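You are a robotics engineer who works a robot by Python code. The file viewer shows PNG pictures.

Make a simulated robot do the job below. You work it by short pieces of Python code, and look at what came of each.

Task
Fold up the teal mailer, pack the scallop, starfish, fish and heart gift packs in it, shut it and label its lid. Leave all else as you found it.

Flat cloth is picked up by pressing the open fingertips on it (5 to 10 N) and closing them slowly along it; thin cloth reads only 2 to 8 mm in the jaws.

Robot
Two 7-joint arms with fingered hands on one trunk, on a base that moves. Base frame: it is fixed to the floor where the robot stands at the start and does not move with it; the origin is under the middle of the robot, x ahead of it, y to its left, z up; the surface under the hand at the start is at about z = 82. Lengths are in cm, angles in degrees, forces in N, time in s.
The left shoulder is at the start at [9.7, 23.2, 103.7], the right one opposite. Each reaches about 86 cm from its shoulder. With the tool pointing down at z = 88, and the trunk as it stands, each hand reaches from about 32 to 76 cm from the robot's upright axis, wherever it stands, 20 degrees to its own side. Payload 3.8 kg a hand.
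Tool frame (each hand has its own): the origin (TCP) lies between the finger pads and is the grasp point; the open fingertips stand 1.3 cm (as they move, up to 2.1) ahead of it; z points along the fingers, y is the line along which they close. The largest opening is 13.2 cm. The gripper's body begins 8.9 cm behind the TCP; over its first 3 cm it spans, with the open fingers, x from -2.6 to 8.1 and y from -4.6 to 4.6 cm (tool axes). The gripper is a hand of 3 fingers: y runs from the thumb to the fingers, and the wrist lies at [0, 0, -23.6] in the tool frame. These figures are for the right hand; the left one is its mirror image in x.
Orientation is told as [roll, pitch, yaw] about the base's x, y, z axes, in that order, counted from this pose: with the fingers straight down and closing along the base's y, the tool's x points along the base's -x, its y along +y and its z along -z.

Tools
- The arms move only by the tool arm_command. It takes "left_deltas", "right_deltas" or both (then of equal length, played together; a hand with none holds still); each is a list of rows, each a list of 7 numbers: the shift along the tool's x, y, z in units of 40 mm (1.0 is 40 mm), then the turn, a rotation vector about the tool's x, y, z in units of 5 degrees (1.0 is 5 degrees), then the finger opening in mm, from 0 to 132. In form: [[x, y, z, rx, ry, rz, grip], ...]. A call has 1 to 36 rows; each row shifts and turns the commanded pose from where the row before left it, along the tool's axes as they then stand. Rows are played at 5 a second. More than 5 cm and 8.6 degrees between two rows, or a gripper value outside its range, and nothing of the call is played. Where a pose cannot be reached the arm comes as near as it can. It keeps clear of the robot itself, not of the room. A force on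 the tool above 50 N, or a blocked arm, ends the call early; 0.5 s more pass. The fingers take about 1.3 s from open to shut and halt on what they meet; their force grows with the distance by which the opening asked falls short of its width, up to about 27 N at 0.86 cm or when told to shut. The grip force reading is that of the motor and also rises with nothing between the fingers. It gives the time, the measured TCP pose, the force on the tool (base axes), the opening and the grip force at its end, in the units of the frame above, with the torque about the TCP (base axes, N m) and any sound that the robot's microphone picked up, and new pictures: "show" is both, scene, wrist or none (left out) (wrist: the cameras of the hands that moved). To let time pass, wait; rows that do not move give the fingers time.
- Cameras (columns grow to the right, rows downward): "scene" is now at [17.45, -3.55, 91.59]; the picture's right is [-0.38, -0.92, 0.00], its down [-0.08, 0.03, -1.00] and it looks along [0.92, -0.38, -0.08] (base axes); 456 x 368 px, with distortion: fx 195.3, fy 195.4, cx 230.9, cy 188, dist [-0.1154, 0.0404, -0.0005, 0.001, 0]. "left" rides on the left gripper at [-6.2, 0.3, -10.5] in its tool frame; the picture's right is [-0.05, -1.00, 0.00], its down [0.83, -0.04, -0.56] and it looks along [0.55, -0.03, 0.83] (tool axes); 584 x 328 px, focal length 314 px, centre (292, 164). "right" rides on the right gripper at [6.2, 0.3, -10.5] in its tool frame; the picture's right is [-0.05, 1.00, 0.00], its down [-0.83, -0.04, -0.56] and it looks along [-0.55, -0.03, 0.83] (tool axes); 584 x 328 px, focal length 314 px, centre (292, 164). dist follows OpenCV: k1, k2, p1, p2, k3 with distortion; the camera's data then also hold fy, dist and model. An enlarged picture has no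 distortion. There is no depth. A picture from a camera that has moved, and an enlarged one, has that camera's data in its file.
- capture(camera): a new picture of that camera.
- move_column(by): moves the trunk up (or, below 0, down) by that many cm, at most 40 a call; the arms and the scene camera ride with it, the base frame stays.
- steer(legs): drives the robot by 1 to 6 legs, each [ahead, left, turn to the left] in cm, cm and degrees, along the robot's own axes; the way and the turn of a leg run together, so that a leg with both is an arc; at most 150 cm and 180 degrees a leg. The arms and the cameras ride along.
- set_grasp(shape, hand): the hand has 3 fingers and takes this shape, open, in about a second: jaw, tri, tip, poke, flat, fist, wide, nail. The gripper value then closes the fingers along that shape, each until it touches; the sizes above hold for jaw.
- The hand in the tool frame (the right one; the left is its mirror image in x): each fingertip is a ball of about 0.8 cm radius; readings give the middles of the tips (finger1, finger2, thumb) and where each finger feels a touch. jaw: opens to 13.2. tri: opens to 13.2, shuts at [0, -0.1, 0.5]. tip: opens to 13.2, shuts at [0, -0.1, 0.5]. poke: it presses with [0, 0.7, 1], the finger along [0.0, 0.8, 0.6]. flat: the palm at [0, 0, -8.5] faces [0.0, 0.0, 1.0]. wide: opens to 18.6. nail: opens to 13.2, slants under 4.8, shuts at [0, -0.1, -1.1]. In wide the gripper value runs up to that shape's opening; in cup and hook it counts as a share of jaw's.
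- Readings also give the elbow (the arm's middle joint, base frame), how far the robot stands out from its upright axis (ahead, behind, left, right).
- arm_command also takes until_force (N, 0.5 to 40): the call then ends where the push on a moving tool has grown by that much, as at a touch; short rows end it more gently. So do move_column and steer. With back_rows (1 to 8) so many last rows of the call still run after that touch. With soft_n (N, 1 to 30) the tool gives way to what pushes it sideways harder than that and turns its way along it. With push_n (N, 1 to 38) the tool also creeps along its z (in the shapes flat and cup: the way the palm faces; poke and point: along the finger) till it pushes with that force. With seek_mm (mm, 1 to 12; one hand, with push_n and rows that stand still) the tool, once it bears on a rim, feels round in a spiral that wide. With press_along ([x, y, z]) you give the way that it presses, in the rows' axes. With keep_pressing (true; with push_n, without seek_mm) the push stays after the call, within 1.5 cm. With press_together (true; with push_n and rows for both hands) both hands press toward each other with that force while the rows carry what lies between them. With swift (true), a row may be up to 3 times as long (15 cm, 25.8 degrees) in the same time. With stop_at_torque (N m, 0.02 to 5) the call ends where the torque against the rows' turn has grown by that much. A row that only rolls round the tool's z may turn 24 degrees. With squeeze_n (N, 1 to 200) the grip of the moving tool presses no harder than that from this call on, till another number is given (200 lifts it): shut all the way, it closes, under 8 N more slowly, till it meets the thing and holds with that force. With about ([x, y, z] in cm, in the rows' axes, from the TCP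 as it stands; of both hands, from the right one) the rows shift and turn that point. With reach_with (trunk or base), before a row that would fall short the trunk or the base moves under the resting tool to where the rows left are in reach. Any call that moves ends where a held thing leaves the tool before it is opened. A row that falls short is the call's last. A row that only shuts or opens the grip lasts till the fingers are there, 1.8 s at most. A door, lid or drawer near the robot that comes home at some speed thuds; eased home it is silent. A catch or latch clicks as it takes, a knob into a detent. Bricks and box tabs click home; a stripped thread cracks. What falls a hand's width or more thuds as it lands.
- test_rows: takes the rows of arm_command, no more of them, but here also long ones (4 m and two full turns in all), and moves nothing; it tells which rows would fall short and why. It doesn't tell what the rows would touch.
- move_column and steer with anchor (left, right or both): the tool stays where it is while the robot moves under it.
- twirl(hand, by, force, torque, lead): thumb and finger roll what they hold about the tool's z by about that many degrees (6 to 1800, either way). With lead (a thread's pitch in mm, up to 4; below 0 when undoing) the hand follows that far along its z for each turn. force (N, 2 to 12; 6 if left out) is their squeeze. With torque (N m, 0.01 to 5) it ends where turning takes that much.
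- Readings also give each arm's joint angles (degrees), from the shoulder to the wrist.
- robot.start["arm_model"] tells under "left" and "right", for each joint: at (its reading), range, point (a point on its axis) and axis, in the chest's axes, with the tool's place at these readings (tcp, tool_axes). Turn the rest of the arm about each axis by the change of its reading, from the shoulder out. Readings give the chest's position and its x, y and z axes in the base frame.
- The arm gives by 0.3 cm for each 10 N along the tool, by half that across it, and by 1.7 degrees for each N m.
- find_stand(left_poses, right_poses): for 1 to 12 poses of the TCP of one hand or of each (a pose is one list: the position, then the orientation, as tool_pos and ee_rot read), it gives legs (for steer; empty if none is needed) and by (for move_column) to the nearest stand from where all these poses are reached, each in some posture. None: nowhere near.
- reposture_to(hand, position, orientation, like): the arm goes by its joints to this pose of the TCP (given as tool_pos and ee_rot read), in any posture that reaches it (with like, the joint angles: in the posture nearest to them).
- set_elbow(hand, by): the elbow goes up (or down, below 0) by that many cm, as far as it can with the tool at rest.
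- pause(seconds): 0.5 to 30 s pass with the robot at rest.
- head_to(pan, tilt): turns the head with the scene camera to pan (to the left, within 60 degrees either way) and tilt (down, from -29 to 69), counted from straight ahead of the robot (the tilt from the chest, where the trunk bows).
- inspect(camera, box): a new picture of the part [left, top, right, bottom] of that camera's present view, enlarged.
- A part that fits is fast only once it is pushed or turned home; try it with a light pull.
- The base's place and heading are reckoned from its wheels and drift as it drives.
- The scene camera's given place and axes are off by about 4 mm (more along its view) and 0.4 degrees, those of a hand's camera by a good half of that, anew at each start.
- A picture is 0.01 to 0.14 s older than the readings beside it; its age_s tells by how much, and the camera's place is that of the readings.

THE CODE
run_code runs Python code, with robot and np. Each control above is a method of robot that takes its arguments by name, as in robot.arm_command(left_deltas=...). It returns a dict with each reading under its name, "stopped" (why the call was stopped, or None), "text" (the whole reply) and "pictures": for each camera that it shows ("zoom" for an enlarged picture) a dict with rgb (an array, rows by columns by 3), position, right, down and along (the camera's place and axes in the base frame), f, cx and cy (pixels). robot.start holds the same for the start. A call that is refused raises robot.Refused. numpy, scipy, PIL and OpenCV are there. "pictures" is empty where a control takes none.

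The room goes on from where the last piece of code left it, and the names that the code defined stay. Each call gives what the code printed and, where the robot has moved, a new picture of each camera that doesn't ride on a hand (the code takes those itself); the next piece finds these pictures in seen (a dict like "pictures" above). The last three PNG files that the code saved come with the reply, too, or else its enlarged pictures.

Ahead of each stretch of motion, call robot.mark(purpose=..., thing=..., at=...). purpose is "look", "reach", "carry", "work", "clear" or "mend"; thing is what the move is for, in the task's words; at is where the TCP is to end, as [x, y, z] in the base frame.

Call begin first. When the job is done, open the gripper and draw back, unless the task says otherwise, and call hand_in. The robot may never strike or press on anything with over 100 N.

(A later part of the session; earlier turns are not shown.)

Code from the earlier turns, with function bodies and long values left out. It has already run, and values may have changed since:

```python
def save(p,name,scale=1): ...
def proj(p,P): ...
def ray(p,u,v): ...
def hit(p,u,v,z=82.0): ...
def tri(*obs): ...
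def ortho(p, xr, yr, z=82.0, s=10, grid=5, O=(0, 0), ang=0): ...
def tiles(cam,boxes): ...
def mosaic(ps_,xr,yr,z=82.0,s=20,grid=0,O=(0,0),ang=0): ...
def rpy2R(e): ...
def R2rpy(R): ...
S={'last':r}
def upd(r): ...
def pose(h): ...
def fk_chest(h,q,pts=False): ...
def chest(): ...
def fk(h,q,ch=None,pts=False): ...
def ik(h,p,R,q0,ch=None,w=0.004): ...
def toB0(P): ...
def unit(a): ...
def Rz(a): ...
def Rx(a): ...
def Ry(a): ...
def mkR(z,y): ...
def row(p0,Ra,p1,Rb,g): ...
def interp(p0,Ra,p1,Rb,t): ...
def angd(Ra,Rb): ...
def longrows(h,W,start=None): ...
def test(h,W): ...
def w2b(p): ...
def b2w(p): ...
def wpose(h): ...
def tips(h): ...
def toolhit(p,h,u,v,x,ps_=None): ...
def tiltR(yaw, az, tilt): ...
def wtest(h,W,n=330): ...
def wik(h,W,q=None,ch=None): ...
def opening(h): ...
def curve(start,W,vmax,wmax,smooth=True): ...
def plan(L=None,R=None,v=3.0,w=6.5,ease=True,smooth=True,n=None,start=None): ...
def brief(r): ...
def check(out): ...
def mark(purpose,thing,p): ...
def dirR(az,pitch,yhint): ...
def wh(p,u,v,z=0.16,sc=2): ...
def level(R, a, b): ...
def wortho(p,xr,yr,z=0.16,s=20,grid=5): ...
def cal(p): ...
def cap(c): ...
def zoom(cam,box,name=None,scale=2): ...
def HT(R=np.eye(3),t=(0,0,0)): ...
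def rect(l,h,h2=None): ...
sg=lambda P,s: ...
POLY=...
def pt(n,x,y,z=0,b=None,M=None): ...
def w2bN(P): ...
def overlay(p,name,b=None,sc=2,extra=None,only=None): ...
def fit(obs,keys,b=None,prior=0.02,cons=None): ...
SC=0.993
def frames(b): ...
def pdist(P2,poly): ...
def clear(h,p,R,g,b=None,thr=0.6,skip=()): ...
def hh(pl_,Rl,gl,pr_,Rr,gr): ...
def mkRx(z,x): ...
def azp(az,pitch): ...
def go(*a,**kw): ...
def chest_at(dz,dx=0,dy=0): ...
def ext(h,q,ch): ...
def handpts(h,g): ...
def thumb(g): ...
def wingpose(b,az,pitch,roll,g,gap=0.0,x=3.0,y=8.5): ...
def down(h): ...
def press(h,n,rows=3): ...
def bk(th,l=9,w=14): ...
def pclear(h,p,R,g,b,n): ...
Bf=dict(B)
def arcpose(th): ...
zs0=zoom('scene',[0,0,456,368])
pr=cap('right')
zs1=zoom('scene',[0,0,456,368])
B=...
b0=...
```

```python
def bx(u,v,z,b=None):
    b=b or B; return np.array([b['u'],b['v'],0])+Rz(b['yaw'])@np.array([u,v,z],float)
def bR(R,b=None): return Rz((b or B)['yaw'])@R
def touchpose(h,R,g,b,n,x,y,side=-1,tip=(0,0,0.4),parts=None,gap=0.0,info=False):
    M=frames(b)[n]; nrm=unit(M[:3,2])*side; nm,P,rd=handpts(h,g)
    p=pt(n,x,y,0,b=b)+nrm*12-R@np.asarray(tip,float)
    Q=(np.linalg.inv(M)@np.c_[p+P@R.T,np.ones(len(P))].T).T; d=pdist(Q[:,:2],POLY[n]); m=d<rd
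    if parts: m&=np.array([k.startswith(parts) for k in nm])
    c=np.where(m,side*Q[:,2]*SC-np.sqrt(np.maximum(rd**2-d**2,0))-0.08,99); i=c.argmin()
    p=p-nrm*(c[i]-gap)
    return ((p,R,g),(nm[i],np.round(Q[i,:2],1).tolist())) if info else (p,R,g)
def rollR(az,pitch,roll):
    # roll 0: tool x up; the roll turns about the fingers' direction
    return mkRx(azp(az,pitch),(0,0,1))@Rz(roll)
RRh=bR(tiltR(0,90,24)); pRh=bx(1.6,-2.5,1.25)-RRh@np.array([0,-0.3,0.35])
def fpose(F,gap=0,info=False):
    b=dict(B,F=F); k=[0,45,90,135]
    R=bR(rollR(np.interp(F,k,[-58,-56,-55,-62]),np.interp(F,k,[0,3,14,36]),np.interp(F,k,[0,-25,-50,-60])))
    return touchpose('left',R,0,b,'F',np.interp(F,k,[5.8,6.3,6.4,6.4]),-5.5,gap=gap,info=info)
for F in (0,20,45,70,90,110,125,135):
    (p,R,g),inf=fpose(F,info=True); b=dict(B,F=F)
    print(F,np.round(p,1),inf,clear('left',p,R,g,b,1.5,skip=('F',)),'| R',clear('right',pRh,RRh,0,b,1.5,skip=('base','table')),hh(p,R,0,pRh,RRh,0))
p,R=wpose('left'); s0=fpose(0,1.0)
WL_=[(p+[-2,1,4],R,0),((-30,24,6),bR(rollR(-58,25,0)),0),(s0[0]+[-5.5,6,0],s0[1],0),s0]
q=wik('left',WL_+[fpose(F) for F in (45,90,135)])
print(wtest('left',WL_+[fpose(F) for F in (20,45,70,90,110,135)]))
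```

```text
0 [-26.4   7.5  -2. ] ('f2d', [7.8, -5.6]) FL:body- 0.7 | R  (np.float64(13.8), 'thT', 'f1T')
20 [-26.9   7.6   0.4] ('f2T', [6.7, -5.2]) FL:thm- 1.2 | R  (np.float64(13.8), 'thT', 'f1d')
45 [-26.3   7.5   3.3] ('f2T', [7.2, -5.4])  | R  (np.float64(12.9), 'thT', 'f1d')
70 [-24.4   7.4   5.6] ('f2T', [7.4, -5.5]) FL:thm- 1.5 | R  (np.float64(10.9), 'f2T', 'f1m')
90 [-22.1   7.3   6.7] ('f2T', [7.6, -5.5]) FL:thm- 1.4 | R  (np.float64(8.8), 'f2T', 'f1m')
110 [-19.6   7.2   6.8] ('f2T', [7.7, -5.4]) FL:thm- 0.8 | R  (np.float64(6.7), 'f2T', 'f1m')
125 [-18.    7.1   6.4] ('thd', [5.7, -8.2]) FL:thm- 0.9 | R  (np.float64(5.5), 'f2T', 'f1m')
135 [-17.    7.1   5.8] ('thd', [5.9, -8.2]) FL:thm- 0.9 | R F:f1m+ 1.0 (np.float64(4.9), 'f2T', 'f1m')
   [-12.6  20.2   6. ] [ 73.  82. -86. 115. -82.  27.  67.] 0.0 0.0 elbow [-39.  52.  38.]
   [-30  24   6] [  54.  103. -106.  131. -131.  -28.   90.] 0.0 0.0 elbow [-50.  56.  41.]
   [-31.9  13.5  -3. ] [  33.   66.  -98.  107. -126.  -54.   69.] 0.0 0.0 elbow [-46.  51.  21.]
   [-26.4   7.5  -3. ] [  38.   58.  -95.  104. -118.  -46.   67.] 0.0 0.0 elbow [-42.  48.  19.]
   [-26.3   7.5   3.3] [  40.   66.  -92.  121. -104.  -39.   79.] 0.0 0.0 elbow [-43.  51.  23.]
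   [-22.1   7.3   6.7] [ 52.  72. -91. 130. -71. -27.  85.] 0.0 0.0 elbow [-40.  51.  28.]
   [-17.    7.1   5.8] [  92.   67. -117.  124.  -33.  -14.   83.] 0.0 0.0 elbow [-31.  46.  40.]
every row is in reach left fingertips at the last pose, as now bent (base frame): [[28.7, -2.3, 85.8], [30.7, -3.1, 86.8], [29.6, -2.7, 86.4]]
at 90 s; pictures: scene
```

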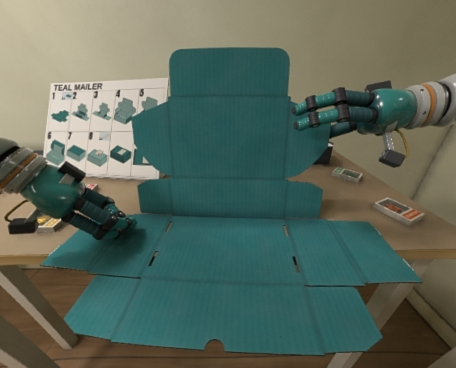

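```python
def fpose(F,gap=0,info=False):
    b=dict(B,F=F); k=[0,45,90,135]
    R=bR(rollR(np.interp(F,k,[-58,-56,-55,-60]),np.interp(F,k,[0,3,14,38]),np.interp(F,k,[0,-25,-52,-68])))
    return touchpose('left',R,0,b,'F',np.interp(F,k,[5.5,5.7,5.7,5.6]),-5.2,gap=gap,info=info)
def pathcheck(P,b=None,thr=0.6,skip=(),first=0):
    bad=0
    for h in P:
        for i,(p,R,g) in enumerate(P[h]):
            c=clear(h,p,R,g,b or B,thr,skip)
            if c and i>=first: print(h,i,np.round(p,1),c); bad+=1
    if len(P)==2: print('hands',min(hh(*a,*c)[0] for a,c in zip(P['left'],P['right'])))
    return bad
p,R=wpose('left'); s0=fpose(0,1.0)
WL_=[(p+[-2,1,4],R,0),((-28,22,6),bR(rollR(-58,22,0)),0),((-34,16,0),bR(rollR(-58,6,0)),0),(s0[0]+[-4.5,4,-0.2],s0[1],0),s0]
pr_,Rr=wpose('right')
WR_=[(pr_-Rr[:,2]*8.5,Rr,6),((-14,-15,14),bR(tiltR(-35,90,50)),2),(pRh+[0,-2,6],RRh,0),(pRh+[0,0,1.2],RRh,0)]
P=go(L=WL_,R=WR_,v=2.6,dry=True); pathcheck(P,thr=0.8)
```

```text
rows 28 test: every row is in reach
left 
left 0 [-10.8  19.4   2.7] SL:f1T+ 0.6 table:f1T 0.7
right 0 [ -5.8 -12.2  18.4] WR:thm- 0.3
right 1 [ -6.2 -15.   19.1] WR:thT- 0.1
right 2 [ -6.7 -17.8  19.7] WR:thT- 0.2
hands 14.1
at 90 s; pictures: scene
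```

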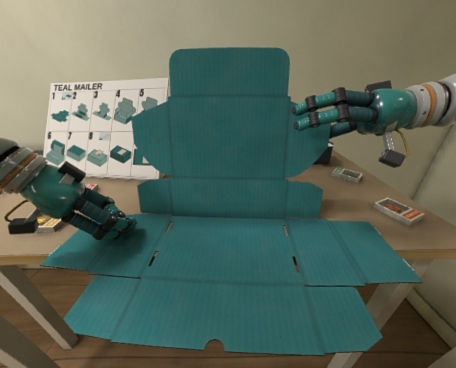

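```python
WR_[0]=(pr_-Rr[:,2]*9+[1.3,0,0],Rr,6)
s0=fpose(0,0.3)
WL_=[(p+[-2,1,5],R,0),((-28,22,7),bR(rollR(-58,22,0)),0),((-34,16,1),bR(rollR(-58,6,0)),0),(s0[0]+[-4.5,4,-0.2],s0[1],0),s0]
P=go(L=WL_,R=WR_,v=2.6,dry=True); pathcheck(P,thr=0.5)
mark('reach','teal mailer front wall',s0[0])
r=go(L=WL_,R=WR_,v=2.6); print(wpose('left')[0]-s0[0])
r=go(R=[(pRh+[0,0,-1.0],RRh,0)],v=0.45,ease=False,until_force=6,quiet=True)
press('right',24,4); print(tips('right'))
zs1=zoom('scene',[0,60,456,368]); overlay(zs1,'z.png',sc=2.5,extra=np.r_[tips('left'),tips('right')])
```

```text
rows 28 test: every row is in reach
left 
left 26 [-26.6   7.7  -2.4] F:f2d- 0.4
left 27 [-26.1   7.2  -2.3] F:f2d- 0.3
right 0 [ -5.6 -12.2  18.4] WR:thm- 0.4
hands 13.9
t=96.9 stopped=None
 L p=[-26.11, 7.3, -3.56] z=[0.49, -0.87, -0.01] y=[-0.87, -0.49, 0.0] F=[-0.8, 0.2, -0.5] open=0.00 gf=27.1
 R p=[-11.63, -1.51, 2.82] z=[0.01, 0.4, -0.92] y=[0.05, 0.91, 0.4] F=[0.2, 0.4, 0.2] open=0.00 gf=26.8
  left joints allow a turn about the tool's z of: [160.0, -290.0]
  right joints allow a turn about the tool's z of: [200.0, -150.0]
[-0.02964983  0.06544286 -1.21782665]
t=100.2 stopped=None
 L p=[-26.49, 7.24, -3.63] z=[0.5, -0.87, -0.01] y=[-0.87, -0.5, 0.0] F=[0.8, -0.2, -0.3] open=0.00 gf=26.6
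 R p=[-11.7, -1.22, 1.32] z=[0.02, 0.42, -0.91] y=[0.04, 0.91, 0.42] F=[-0.9, -2.6, 24.3] open=0.00 gf=27.5
  left_mean force: [0.01, 0.2, 0.15]
  right_mean force: [-1.71, -1.6, 16.55]
  right_still pressing with: 24
  right joints allow a turn about the tool's z of: [240.0, -140.0]
[[-12.86882183  -0.82235793   1.16385574]
 [-10.55663284  -1.03762594   1.21525392]
 [-11.71005549  -1.08109322   1.2303134 ]]
at 100 s; pictures: scene, z.png
```

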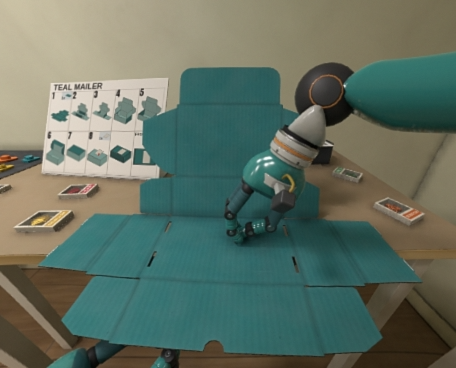

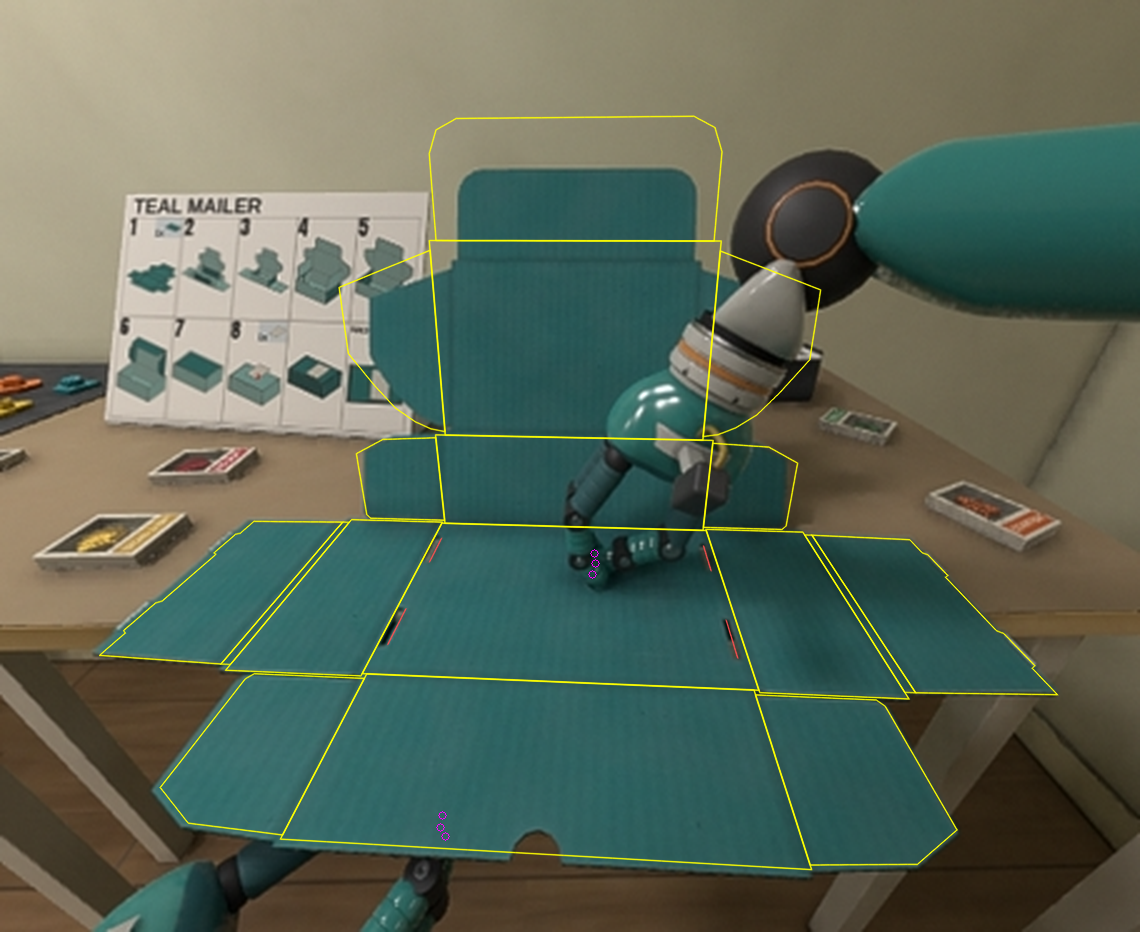

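```python
zs2=zoom('scene',[125,50,335,230])
save(zs2,'z2.png',2.5)
B=fit([(zs1,2.5,[('KR',7,6.4,787,458),('KL',7,-6.4,363,451),('LID',14.65,10.55,453,262),('LID',14.65,-10.55,701,262),('WL',7.25,-11.4,370,300),('WL',7.25,-6.5,371,362),('TUCK',7.55,0,577,170),('K',8.2,11.37,443,431)])],['K','LID'],dict(B,K=68))
overlay(zs2,'z.png',sc=2.5)
```

```text
{'K': 68.42, 'LID': -5.4} res [0.21 0.18 0.19 0.09 0.23 0.64 0.17 0.04]
at 100 s; pictures: z2.png, z.png
```

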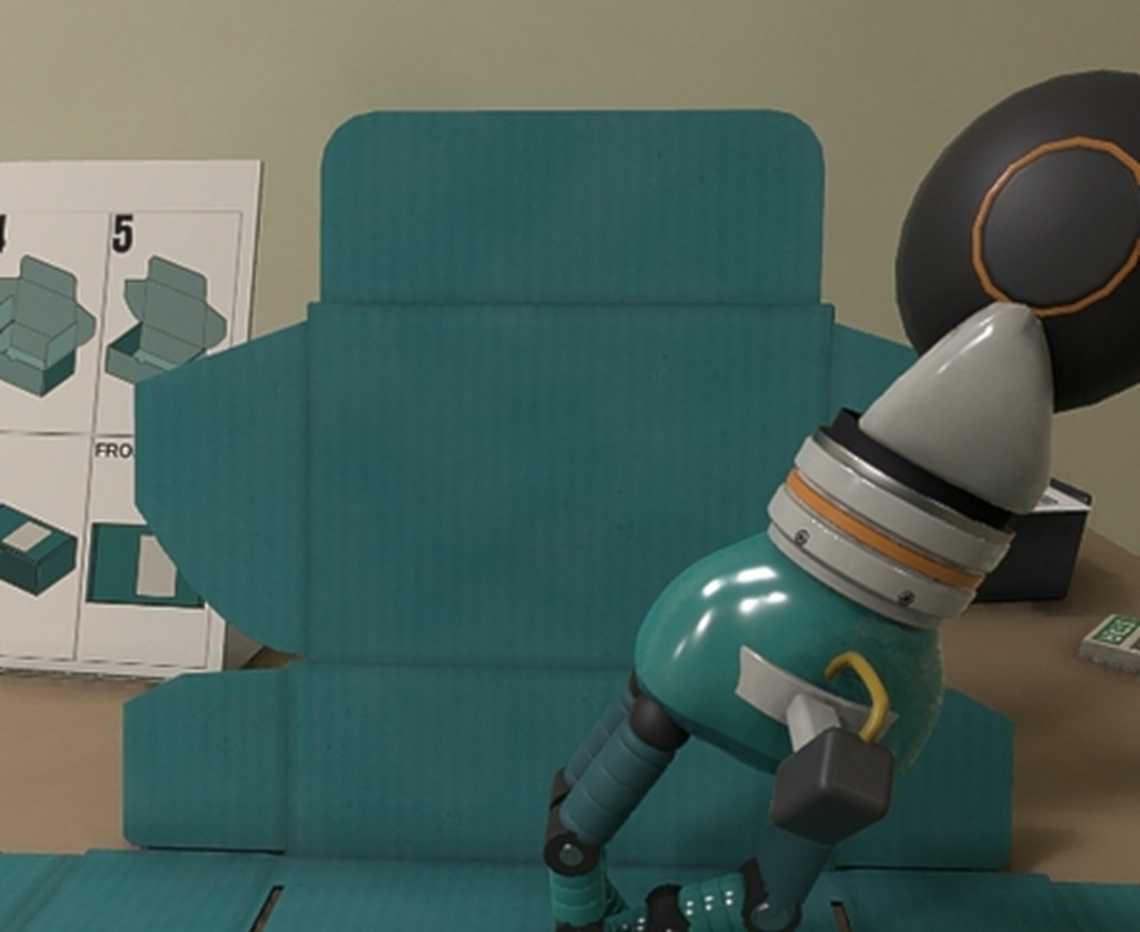

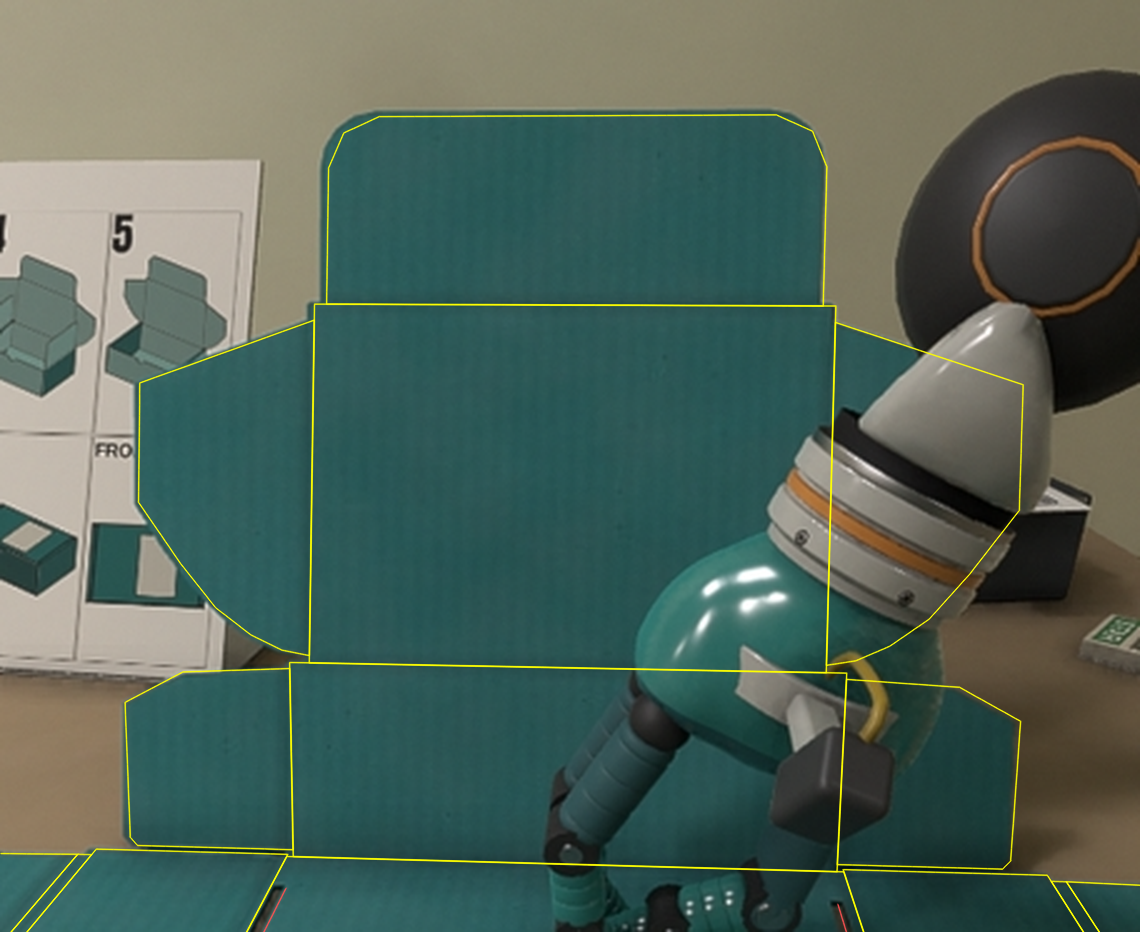

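```python
for F in (20,70,110,125,135):
    (p,R,g),inf=fpose(F,info=True); b=dict(B,F=F)
    print(F,np.round(p,1),inf,clear('left',p,R,g,b,1.0,skip=('F',)),'| R',clear('right',*wpose('right'),0,b,1.5,skip=('base','table')))
mark('work','teal mailer front wall',fpose(134)[0])
r=go(L=[fpose(F) for F in (0,15,30,45,60,75,90,105,120,134)],v=0.9,w=5,hold=8)
zs0=zoom('scene',[0,60,456,368]); overlay(zs0,'z0.png',dict(B,F=134),sc=2.5)
pl=cap('left'); overlay(pl,'l.png',dict(B,F=134))
```

```text
20 [-26.5   7.2   0.2] ('f2T', [6.3, -4.9])  | R 
70 [-24.2   7.1   5. ] ('f2T', [6.8, -5.2])  | R 
110 [-20.    6.9   6.1] ('f2T', [6.9, -5.2])  | R 
125 [-18.4   6.8   5.7] ('thT', [5.3, -5.6])  | R 
135 [-17.5   6.8   5.3] ('thT', [5.3, -5.6])  | R F:f1m+ 1.0
t=106.1 stopped=None
 L p=[-17.57, 6.78, 5.63] z=[0.37, -0.7, -0.61] y=[-0.08, -0.67, 0.73] F=[-2.4, -0.1, 1.4] open=0.00 gf=5.3
 R p=[-11.61, -1.03, 1.35] z=[0.03, 0.42, -0.91] y=[0.04, 0.91, 0.42] F=[-0.3, -1.1, 22.8] open=0.00 gf=26.9
  left_mean force: [-1.94, 1.77, 1.24]
  right_mean force: [-0.93, -1.57, 23.33]
  right_still pressing with: 24
  left joints allow a turn about the tool's z of: [300.0, -240.0]
at 106 s; pictures: scene, z0.png, l.png
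```

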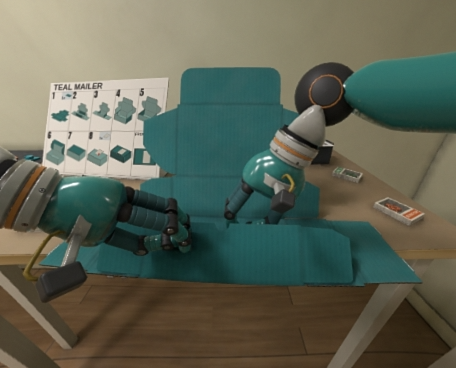

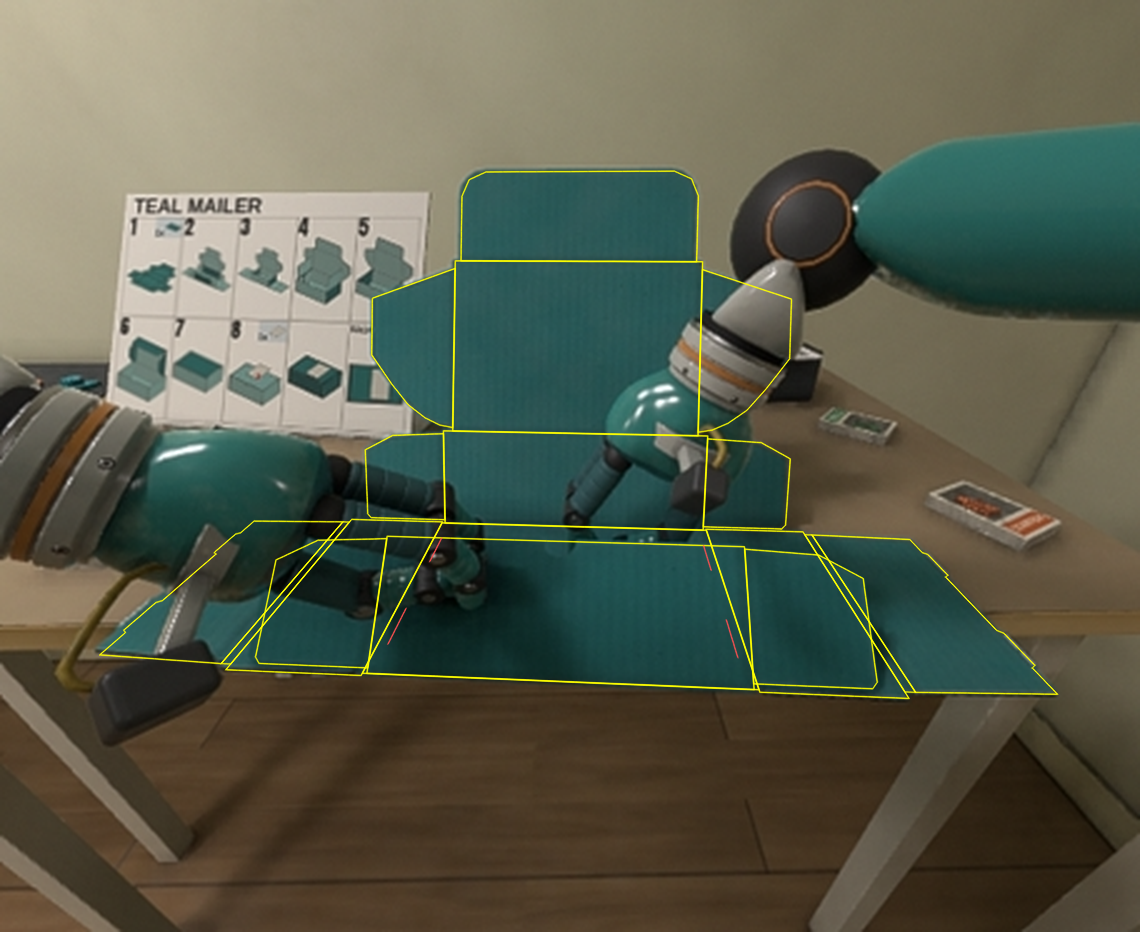

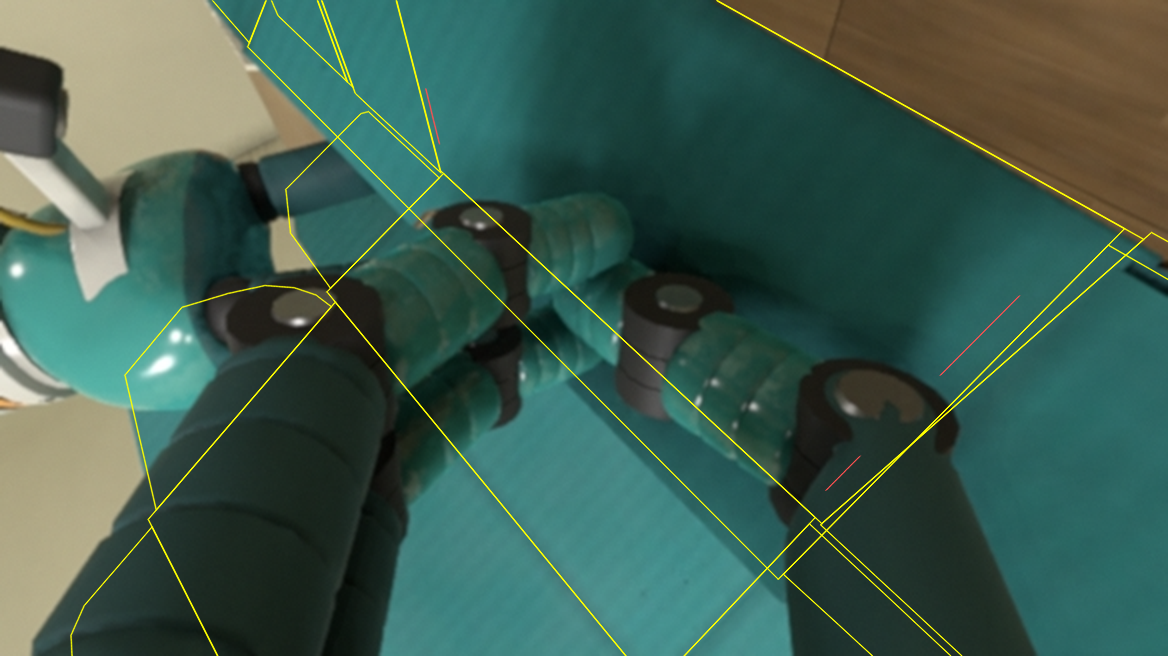

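```python
print(S['last']['left_fingertips'],S['last']['left_joint angles'])
def fepose(E,gap=0,info=False,F=None):
    k=[0,12,45,90,135]
    b=dict(B,FL=E,F=np.interp(E,k,[74,90,92,82,72]) if F is None else F)
    R=bR(rollR(np.interp(E,k,[-45,-48,-58,-78,-98]),np.interp(E,k,[22,22,28,34,36]),-85))
    o=touchpose('left',R,0,b,'FL',5.0,3.2,gap=gap,info=True)
    return (o[0],o[1],b) if info else o[0]
for E in (0,12,30,45,70,90,110,135):
    (p,R,g),inf,b=fepose(E,info=True)
    print(E,np.round(p,1),inf,clear('left',p,R,g,b,1.2,skip=('FL',)),'| R',clear('right',*wpose('right'),0,b,1.5,skip=('base','table')),hh(p,R,0,*wpose('right'),0)[0])
WL_=[fpose(138),fpose(118),fpose(95),fpose(75,1.0),fepose(0,1.5)]
print(wtest('left',WL_+[fepose(E) for E in (12,45,70,90,110,135)]))
q=wik('left',WL_+[fepose(E) for E in (45,90,135)])
```

```text
[[-1.12, -0.2, 0.33], [1.15, -0.01, 0.42], [0.03, -0.35, 0.21]] [62.9, 69.6, -80.5, 127.3, 35.9, -21.9, 13.2]
0 [-23.   18.1   2.8] ('f2T', [5.6, 3.5])  | R  17.8
12 [-20.9  18.3   3.5] ('f2T', [5.7, 3.8])  | R  16.9
30 [-19.   18.1   3.5] ('f2T', [5.9, 3.8]) SL:thd+ 0.9 TL:thm+ 1.1 | R  16.0
45 [-17.5  17.5   3.5] ('f2T', [6.0, 3.8]) SL:thm+ 0.9 TL:thm+ 0.9 IL:thm+ 0.9 | R  15.0
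70 [-16.1  15.8   3.8] ('f2T', [6.2, 3.7])  | R  13.1
90 [-15.7  14.3   4.3] ('f1T', [3.9, 3.7])  | R  11.5
110 [-15.7  12.7   4.7] ('f1T', [4.1, 3.8])  | R  9.7
135 [-16.6  10.7   4.9] ('f1T', [4.3, 4.0])  | R  7.7
every row is in reach left fingertips at the last pose, as now bent (base frame): [[30.1, 1.0, 86.2], [32.0, -0.4, 86.5], [31.2, 0.6, 86.2]]
   [-17.3   6.8   5.1] [ 64.  69. -81. 126.  37. -22.  12.] 0.0 0.0 elbow [-35.  49.  31.]
   [-19.1   6.9   5.9] [ 46.  70. -69. 130.  22. -18.  12.] 0.0 0.0 elbow [-40.  51.  26.]
   [-21.6   7.    6.1] [ 22.  64. -52. 130.   6. -10.   5.] 0.0 0.0 elbow [-48.  52.  20.]
   [-24.7   7.2   5.1] [  9.  59. -45. 128.  -5.  -1.  -5.] 0.0 0.0 elbow [-54.  51.  17.]
   [-24.4  18.2   2.4] [ -6.  69. -31. 130.  19.  -4.  19.] 0.0 0.0 elbow [-59.  54.  23.]
   [-17.5  17.5   3.5] [ 45.  82. -74. 119.  16.   6.  40.] 0.0 0.0 elbow [-44.  54.  32.]
   [-15.7  14.3   4.3] [  78.   75. -103.  107.   -7.   24.   65.] 0.0 0.0 elbow [-35.  50.  37.]
   [-16.6  10.7   4.9] [  85.   65. -104.   97.  -17.   40.   69.] 0.0 0.0 elbow [-31.  46.  37.]
at 106 s; pictures: scene
```

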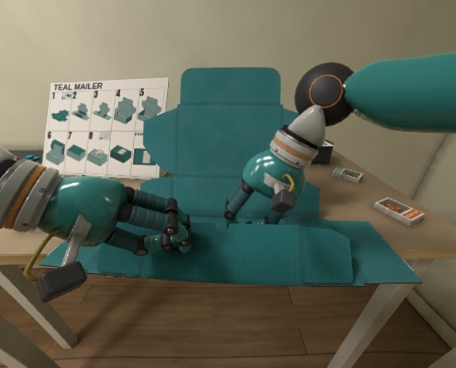

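```python
WL_=[fpose(138),fpose(118),fpose(95),fpose(72,1.0),fepose(0,1.6,F=70)]
mark('reach','teal mailer left front ear',WL_[-1][0])
r=go(L=WL_,v=1.6)
zs1=zoom('scene',[0,60,456,368]); overlay(zs1,'z.png',dict(B,F=75),sc=2.5)
```

```text
t=110.5 stopped=None
 L p=[-24.42, 18.31, 1.88] z=[0.62, -0.69, -0.37] y=[0.18, -0.34, 0.92] F=[-0.5, 0.6, 0.0] open=0.00 gf=26.8
 R p=[-11.6, -1.03, 1.35] z=[0.03, 0.42, -0.91] y=[0.04, 0.91, 0.42] F=[-0.7, -1.0, 22.7] open=0.00 gf=26.8
  right_still pressing with: 24
  left joints allow a turn about the tool's z of: [290.0, -230.0]
at 111 s; pictures: scene, z.png
```

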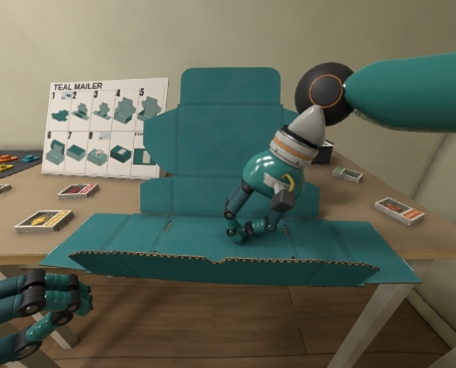

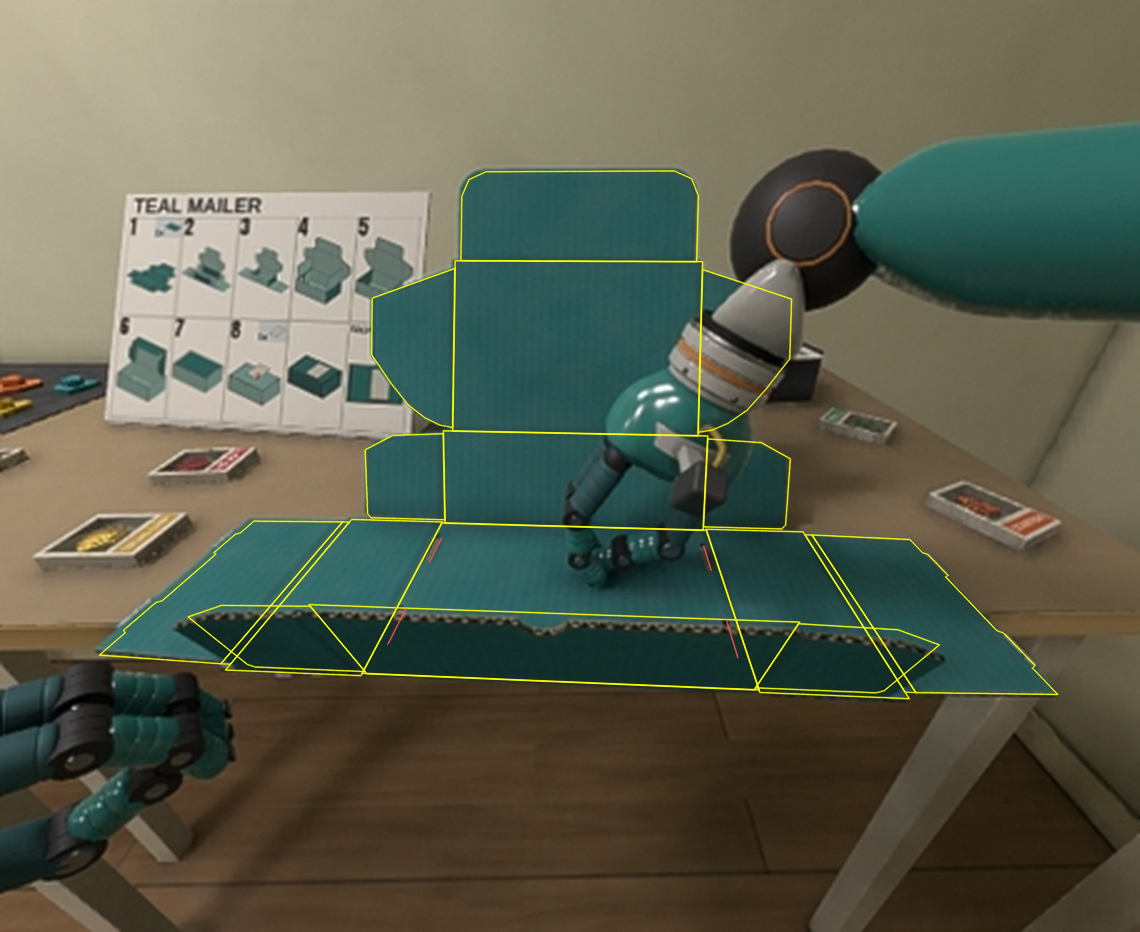

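```python
B['F']=72
mark('work','teal mailer left front ear',fepose(135)[0])
r=go(L=[fepose(E) for E in (0,12,30,45,60,75,90,105,120,137)],v=0.8,w=5,hold=3)
zs0=zoom('scene',[60,140,300,320]); overlay(zs0,'z0.png',dict(B,F=74,FL=135),sc=2.5)
pl=cap('left'); overlay(pl,'l.png',dict(B,F=74,FL=135))
```

```text
t=116.4 stopped=None
 L p=[-16.78, 10.51, 4.78] z=[-0.16, -0.8, -0.59] y=[-0.19, -0.56, 0.81] F=[1.2, 0.3, 0.5] open=0.00 gf=27.4
 R p=[-11.6, -1.02, 1.35] z=[0.03, 0.42, -0.91] y=[0.04, 0.91, 0.42] F=[-2.1, -0.9, 21.9] open=0.00 gf=27.4
  left_mean force: [0.85, 0.49, 0.52]
  right_mean force: [-1.27, -1.24, 23.3]
  right_still pressing with: 24
  left joints allow a turn about the tool's z of: [270.0, -140.0]
at 116 s; pictures: scene, z0.png, l.png
```

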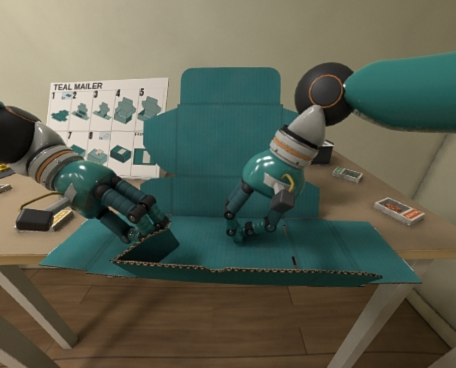

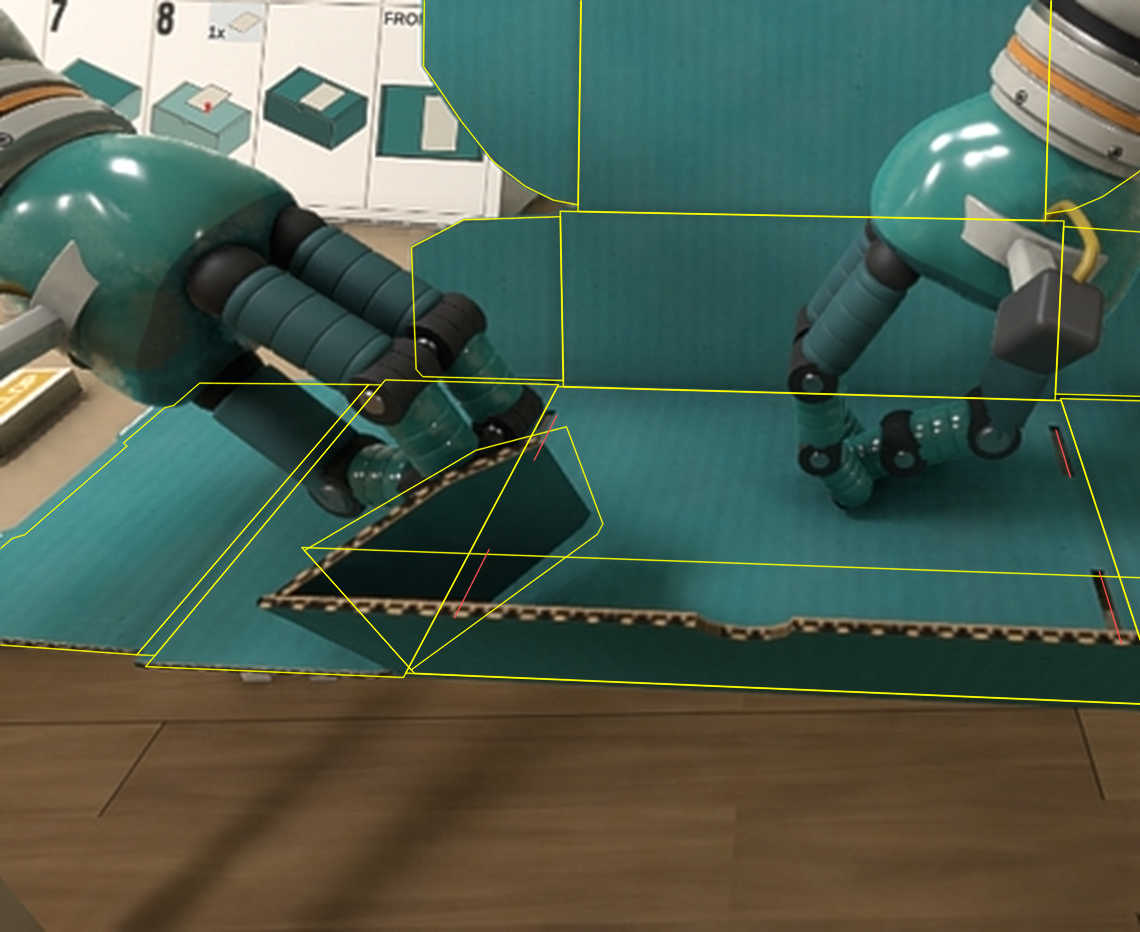

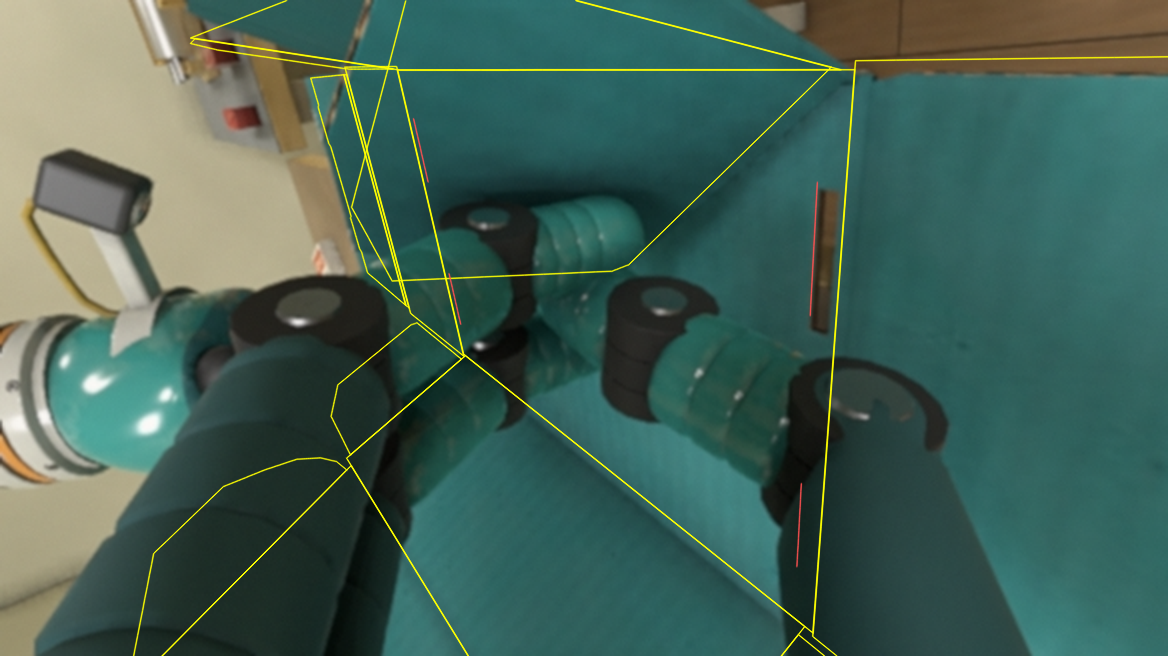

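```python
b0=fit([(zs0,2.5,[('F',8.1,-11.37,264,601),('FL',7,6.4,544,447),('FL',7,0.65,590,515)])],['F','FL'],dict(B,F=62,FL=128))
B['K']=68.5;B['LID']=-4.5
def kepose(E,gap=0,info=False,K=None):
    k=[0,12,45,90,135]
    b=dict(B,KL=E,FL=72,K=np.interp(E,k,[69,90,92,78,58]) if K is None else K)
    R=bR(rollR(np.interp(E,k,[-84,-88,-88,-80,-66]),np.interp(E,k,[32,33,34,35,36]),-88))
    o=touchpose('left',R,0,b,'KL',np.interp(E,k,[4.2,4.2,4.6,5,5]),-3.3,gap=gap,info=True)
    return (o[0],o[1],b) if info else o[0]
for E in (0,12,30,45,70,90,110,135):
    (p,R,g),inf,b=kepose(E,info=True)
    print(E,np.round(p,1),inf,clear('left',p,R,g,b,1.2,skip=('KL',)),'| R',clear('right',*wpose('right'),0,b,1.5,skip=('base','table')),hh(p,R,0,*wpose('right'),0)[0])
k0=kepose(0,1.0)
WL_=[fepose(105),fepose(80,0.5),(bx(-1,19,5),bR(rollR(-82,34,-87)),0),(k0[0]+[-5,7,1],k0[1],0),(k0[0]+[0,6,0.5],k0[1],0),k0]
P=go(L=WL_,v=2,dry=True); pathcheck(P,dict(B,FL=72),first=3)
print(wtest('left',WL_+[kepose(E) for E in (12,45,70,90,110,135)]))
```

```text
{'F': 63.76, 'FL': 134.04} res [0.27 0.12 0.15]
0 [ 0.  16.4  2. ] ('f1m', [5.6, -7.2]) table:thd -0.3 | R  16.0
12 [-3.7 16.9  3.7] ('f1d', [4.7, -6.1])  | R LID:body+ 0.9 14.9
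30 [-5.5 17.3  3.7] ('f1T', [4.7, -3.8])  | R LID:body+ 0.6 14.8
45 [-7.  17.1  3.6] ('f1T', [5.2, -3.8])  | R LID:body+ 0.4 WR:wrist+ 1.2 14.4
70 [-8.7 15.9  4.1] ('f1T', [5.8, -3.6])  | R  12.8
90 [-9.4 14.   4.7] ('f1T', [6.2, -3.5])  | R  10.9
110 [-9.  12.1  5.3] ('f2T', [4.1, -4.2])  | R  8.8
135 [-7.6  9.9  5.6] ('f2T', [4.4, -4.4])  | R  6.7
rows 19 test: every row is in reach
left 
left 3 [-15.8  14.6   4.2] FL:f1d- -1.0
left 4 [-15.8  16.1   4.1] FL:f2T- 0.1
left 11 [-5.1 23.3  2.8] IL:thd+ 0.4 table:thd 0.5
left 12 [-3.1 23.3  2.5] table:thd 0.2
left 13 [-0.6 23.   2.3] table:thd 0.0
left 14 [ 0.9 22.4  2.1] table:thd -0.1
left 15 [ 0.9 21.4  2. ] table:thd -0.3
left 16 [ 0.9 19.5  1.8] table:thd -0.5
left 17 [ 0.9 17.4  1.7] table:thd -0.6
left 18 [ 0.9 16.3  1.6] table:thd -0.7
every row is in reach left fingertips at the last pose, as now bent (base frame): [[38.2, -2.8, 87.3], [40.6, -2.8, 87.4], [39.4, -2.7, 87.5]]
at 116 s; pictures: scene
```

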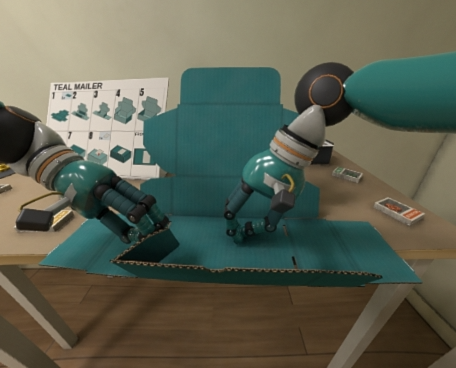

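```python
def kepose(E,gap=0,info=False,K=None):
    k=[0,12,45,90,135]
    b=dict(B,KL=E,FL=72,K=np.interp(E,k,[69,89,91,78,60]) if K is None else K)
    R=bR(rollR(np.interp(E,k,[-88,-93,-90,-80,-66]),np.interp(E,k,[34,35,35,35,36]),np.interp(E,k,[-114,-97,-90,-88,-88])))
    o=touchpose('left',R,0,b,'KL',np.interp(E,k,[4.5,4.6,4.8,5,5]),np.interp(E,k,[-4.4,-3.3,-3.2,-3.2,-3.2]),gap=gap,info=True)
    return (o[0],o[1],b) if info else o[0]
for E in (0,12,30,45):
    (p,R,g),inf,b=kepose(E,info=True)
    print(E,np.round(p,1),inf,clear('left',p,R,g,b,1.2,skip=('KL',)))
k0=kepose(0,0.8)
WL_=[fepose(105),fepose(78,0.5),(bx(-1,20,5.5),bR(rollR(-82,34,-90)),0),(k0[0]+[-5,7,1.2],k0[1],0),(k0[0]+[0,5.5,0.8],k0[1],0),k0]
P=go(L=WL_,v=2,dry=True); pathcheck(P,dict(B,FL=72),first=5)
print(wtest('left',WL_+[kepose(E) for E in (12,45,70,90,110,135)]))
```

```text
0 [-1.3 16.7  3.7] ('f1d', [4.5, -7.2]) 
12 [-3.9 17.2  3.7] ('f1T', [4.4, -3.9]) 
30 [-5.5 17.5  3.7] ('f1T', [5.0, -3.8]) 
45 [-7.  17.3  3.6] ('f1T', [5.4, -3.7]) 
rows 19 test: every row is in reach
left 
every row is in reach left fingertips at the last pose, as now bent (base frame): [[38.0, -2.7, 87.1], [40.4, -2.7, 87.3], [39.2, -2.6, 87.4]]
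at 116 s; pictures: scene
```

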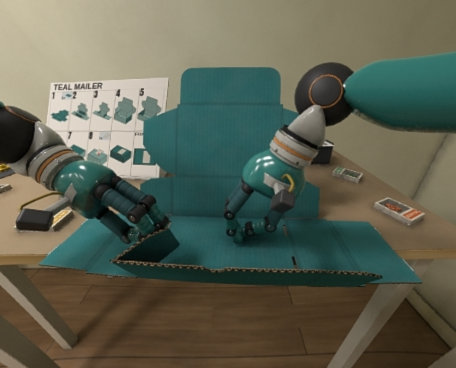

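```python
mark('reach','teal mailer left rear ear',k0[0])
r=go(L=WL_,v=2,quiet=True)
zs0=zoom('scene',[60,110,300,320]); overlay(zs0,'z0.png',dict(B,FL=72),sc=2.5)
mark('work','teal mailer left rear ear',kepose(135)[0])
r=go(L=[kepose(E) for E in (0,12,30,45,60,75,90,105,120,137)],v=0.9,w=5,hold=3)
zs1=zoom('scene',[60,40,360,320]); overlay(zs1,'z.png',dict(B,FL=72,KL=135,K=60),sc=2.5)
```

```text
t=125.5 stopped=None
 L p=[-7.78, 9.86, 5.51] z=[0.29, -0.75, -0.59] y=[0.19, -0.56, 0.81] F=[-0.5, 1.6, 0.3] open=0.00 gf=26.9
 R p=[-11.6, -0.99, 1.34] z=[0.03, 0.42, -0.91] y=[0.04, 0.91, 0.42] F=[-1.0, -0.8, 22.4] open=0.00 gf=27.0
  left_mean force: [0.06, 0.93, 0.63]
  right_mean force: [-0.54, -1.08, 22.78]
  right_still pressing with: 24
  left joints allow a turn about the tool's z of: [310.0, -160.0]
at 126 s; pictures: scene, z0.png, z.png
```

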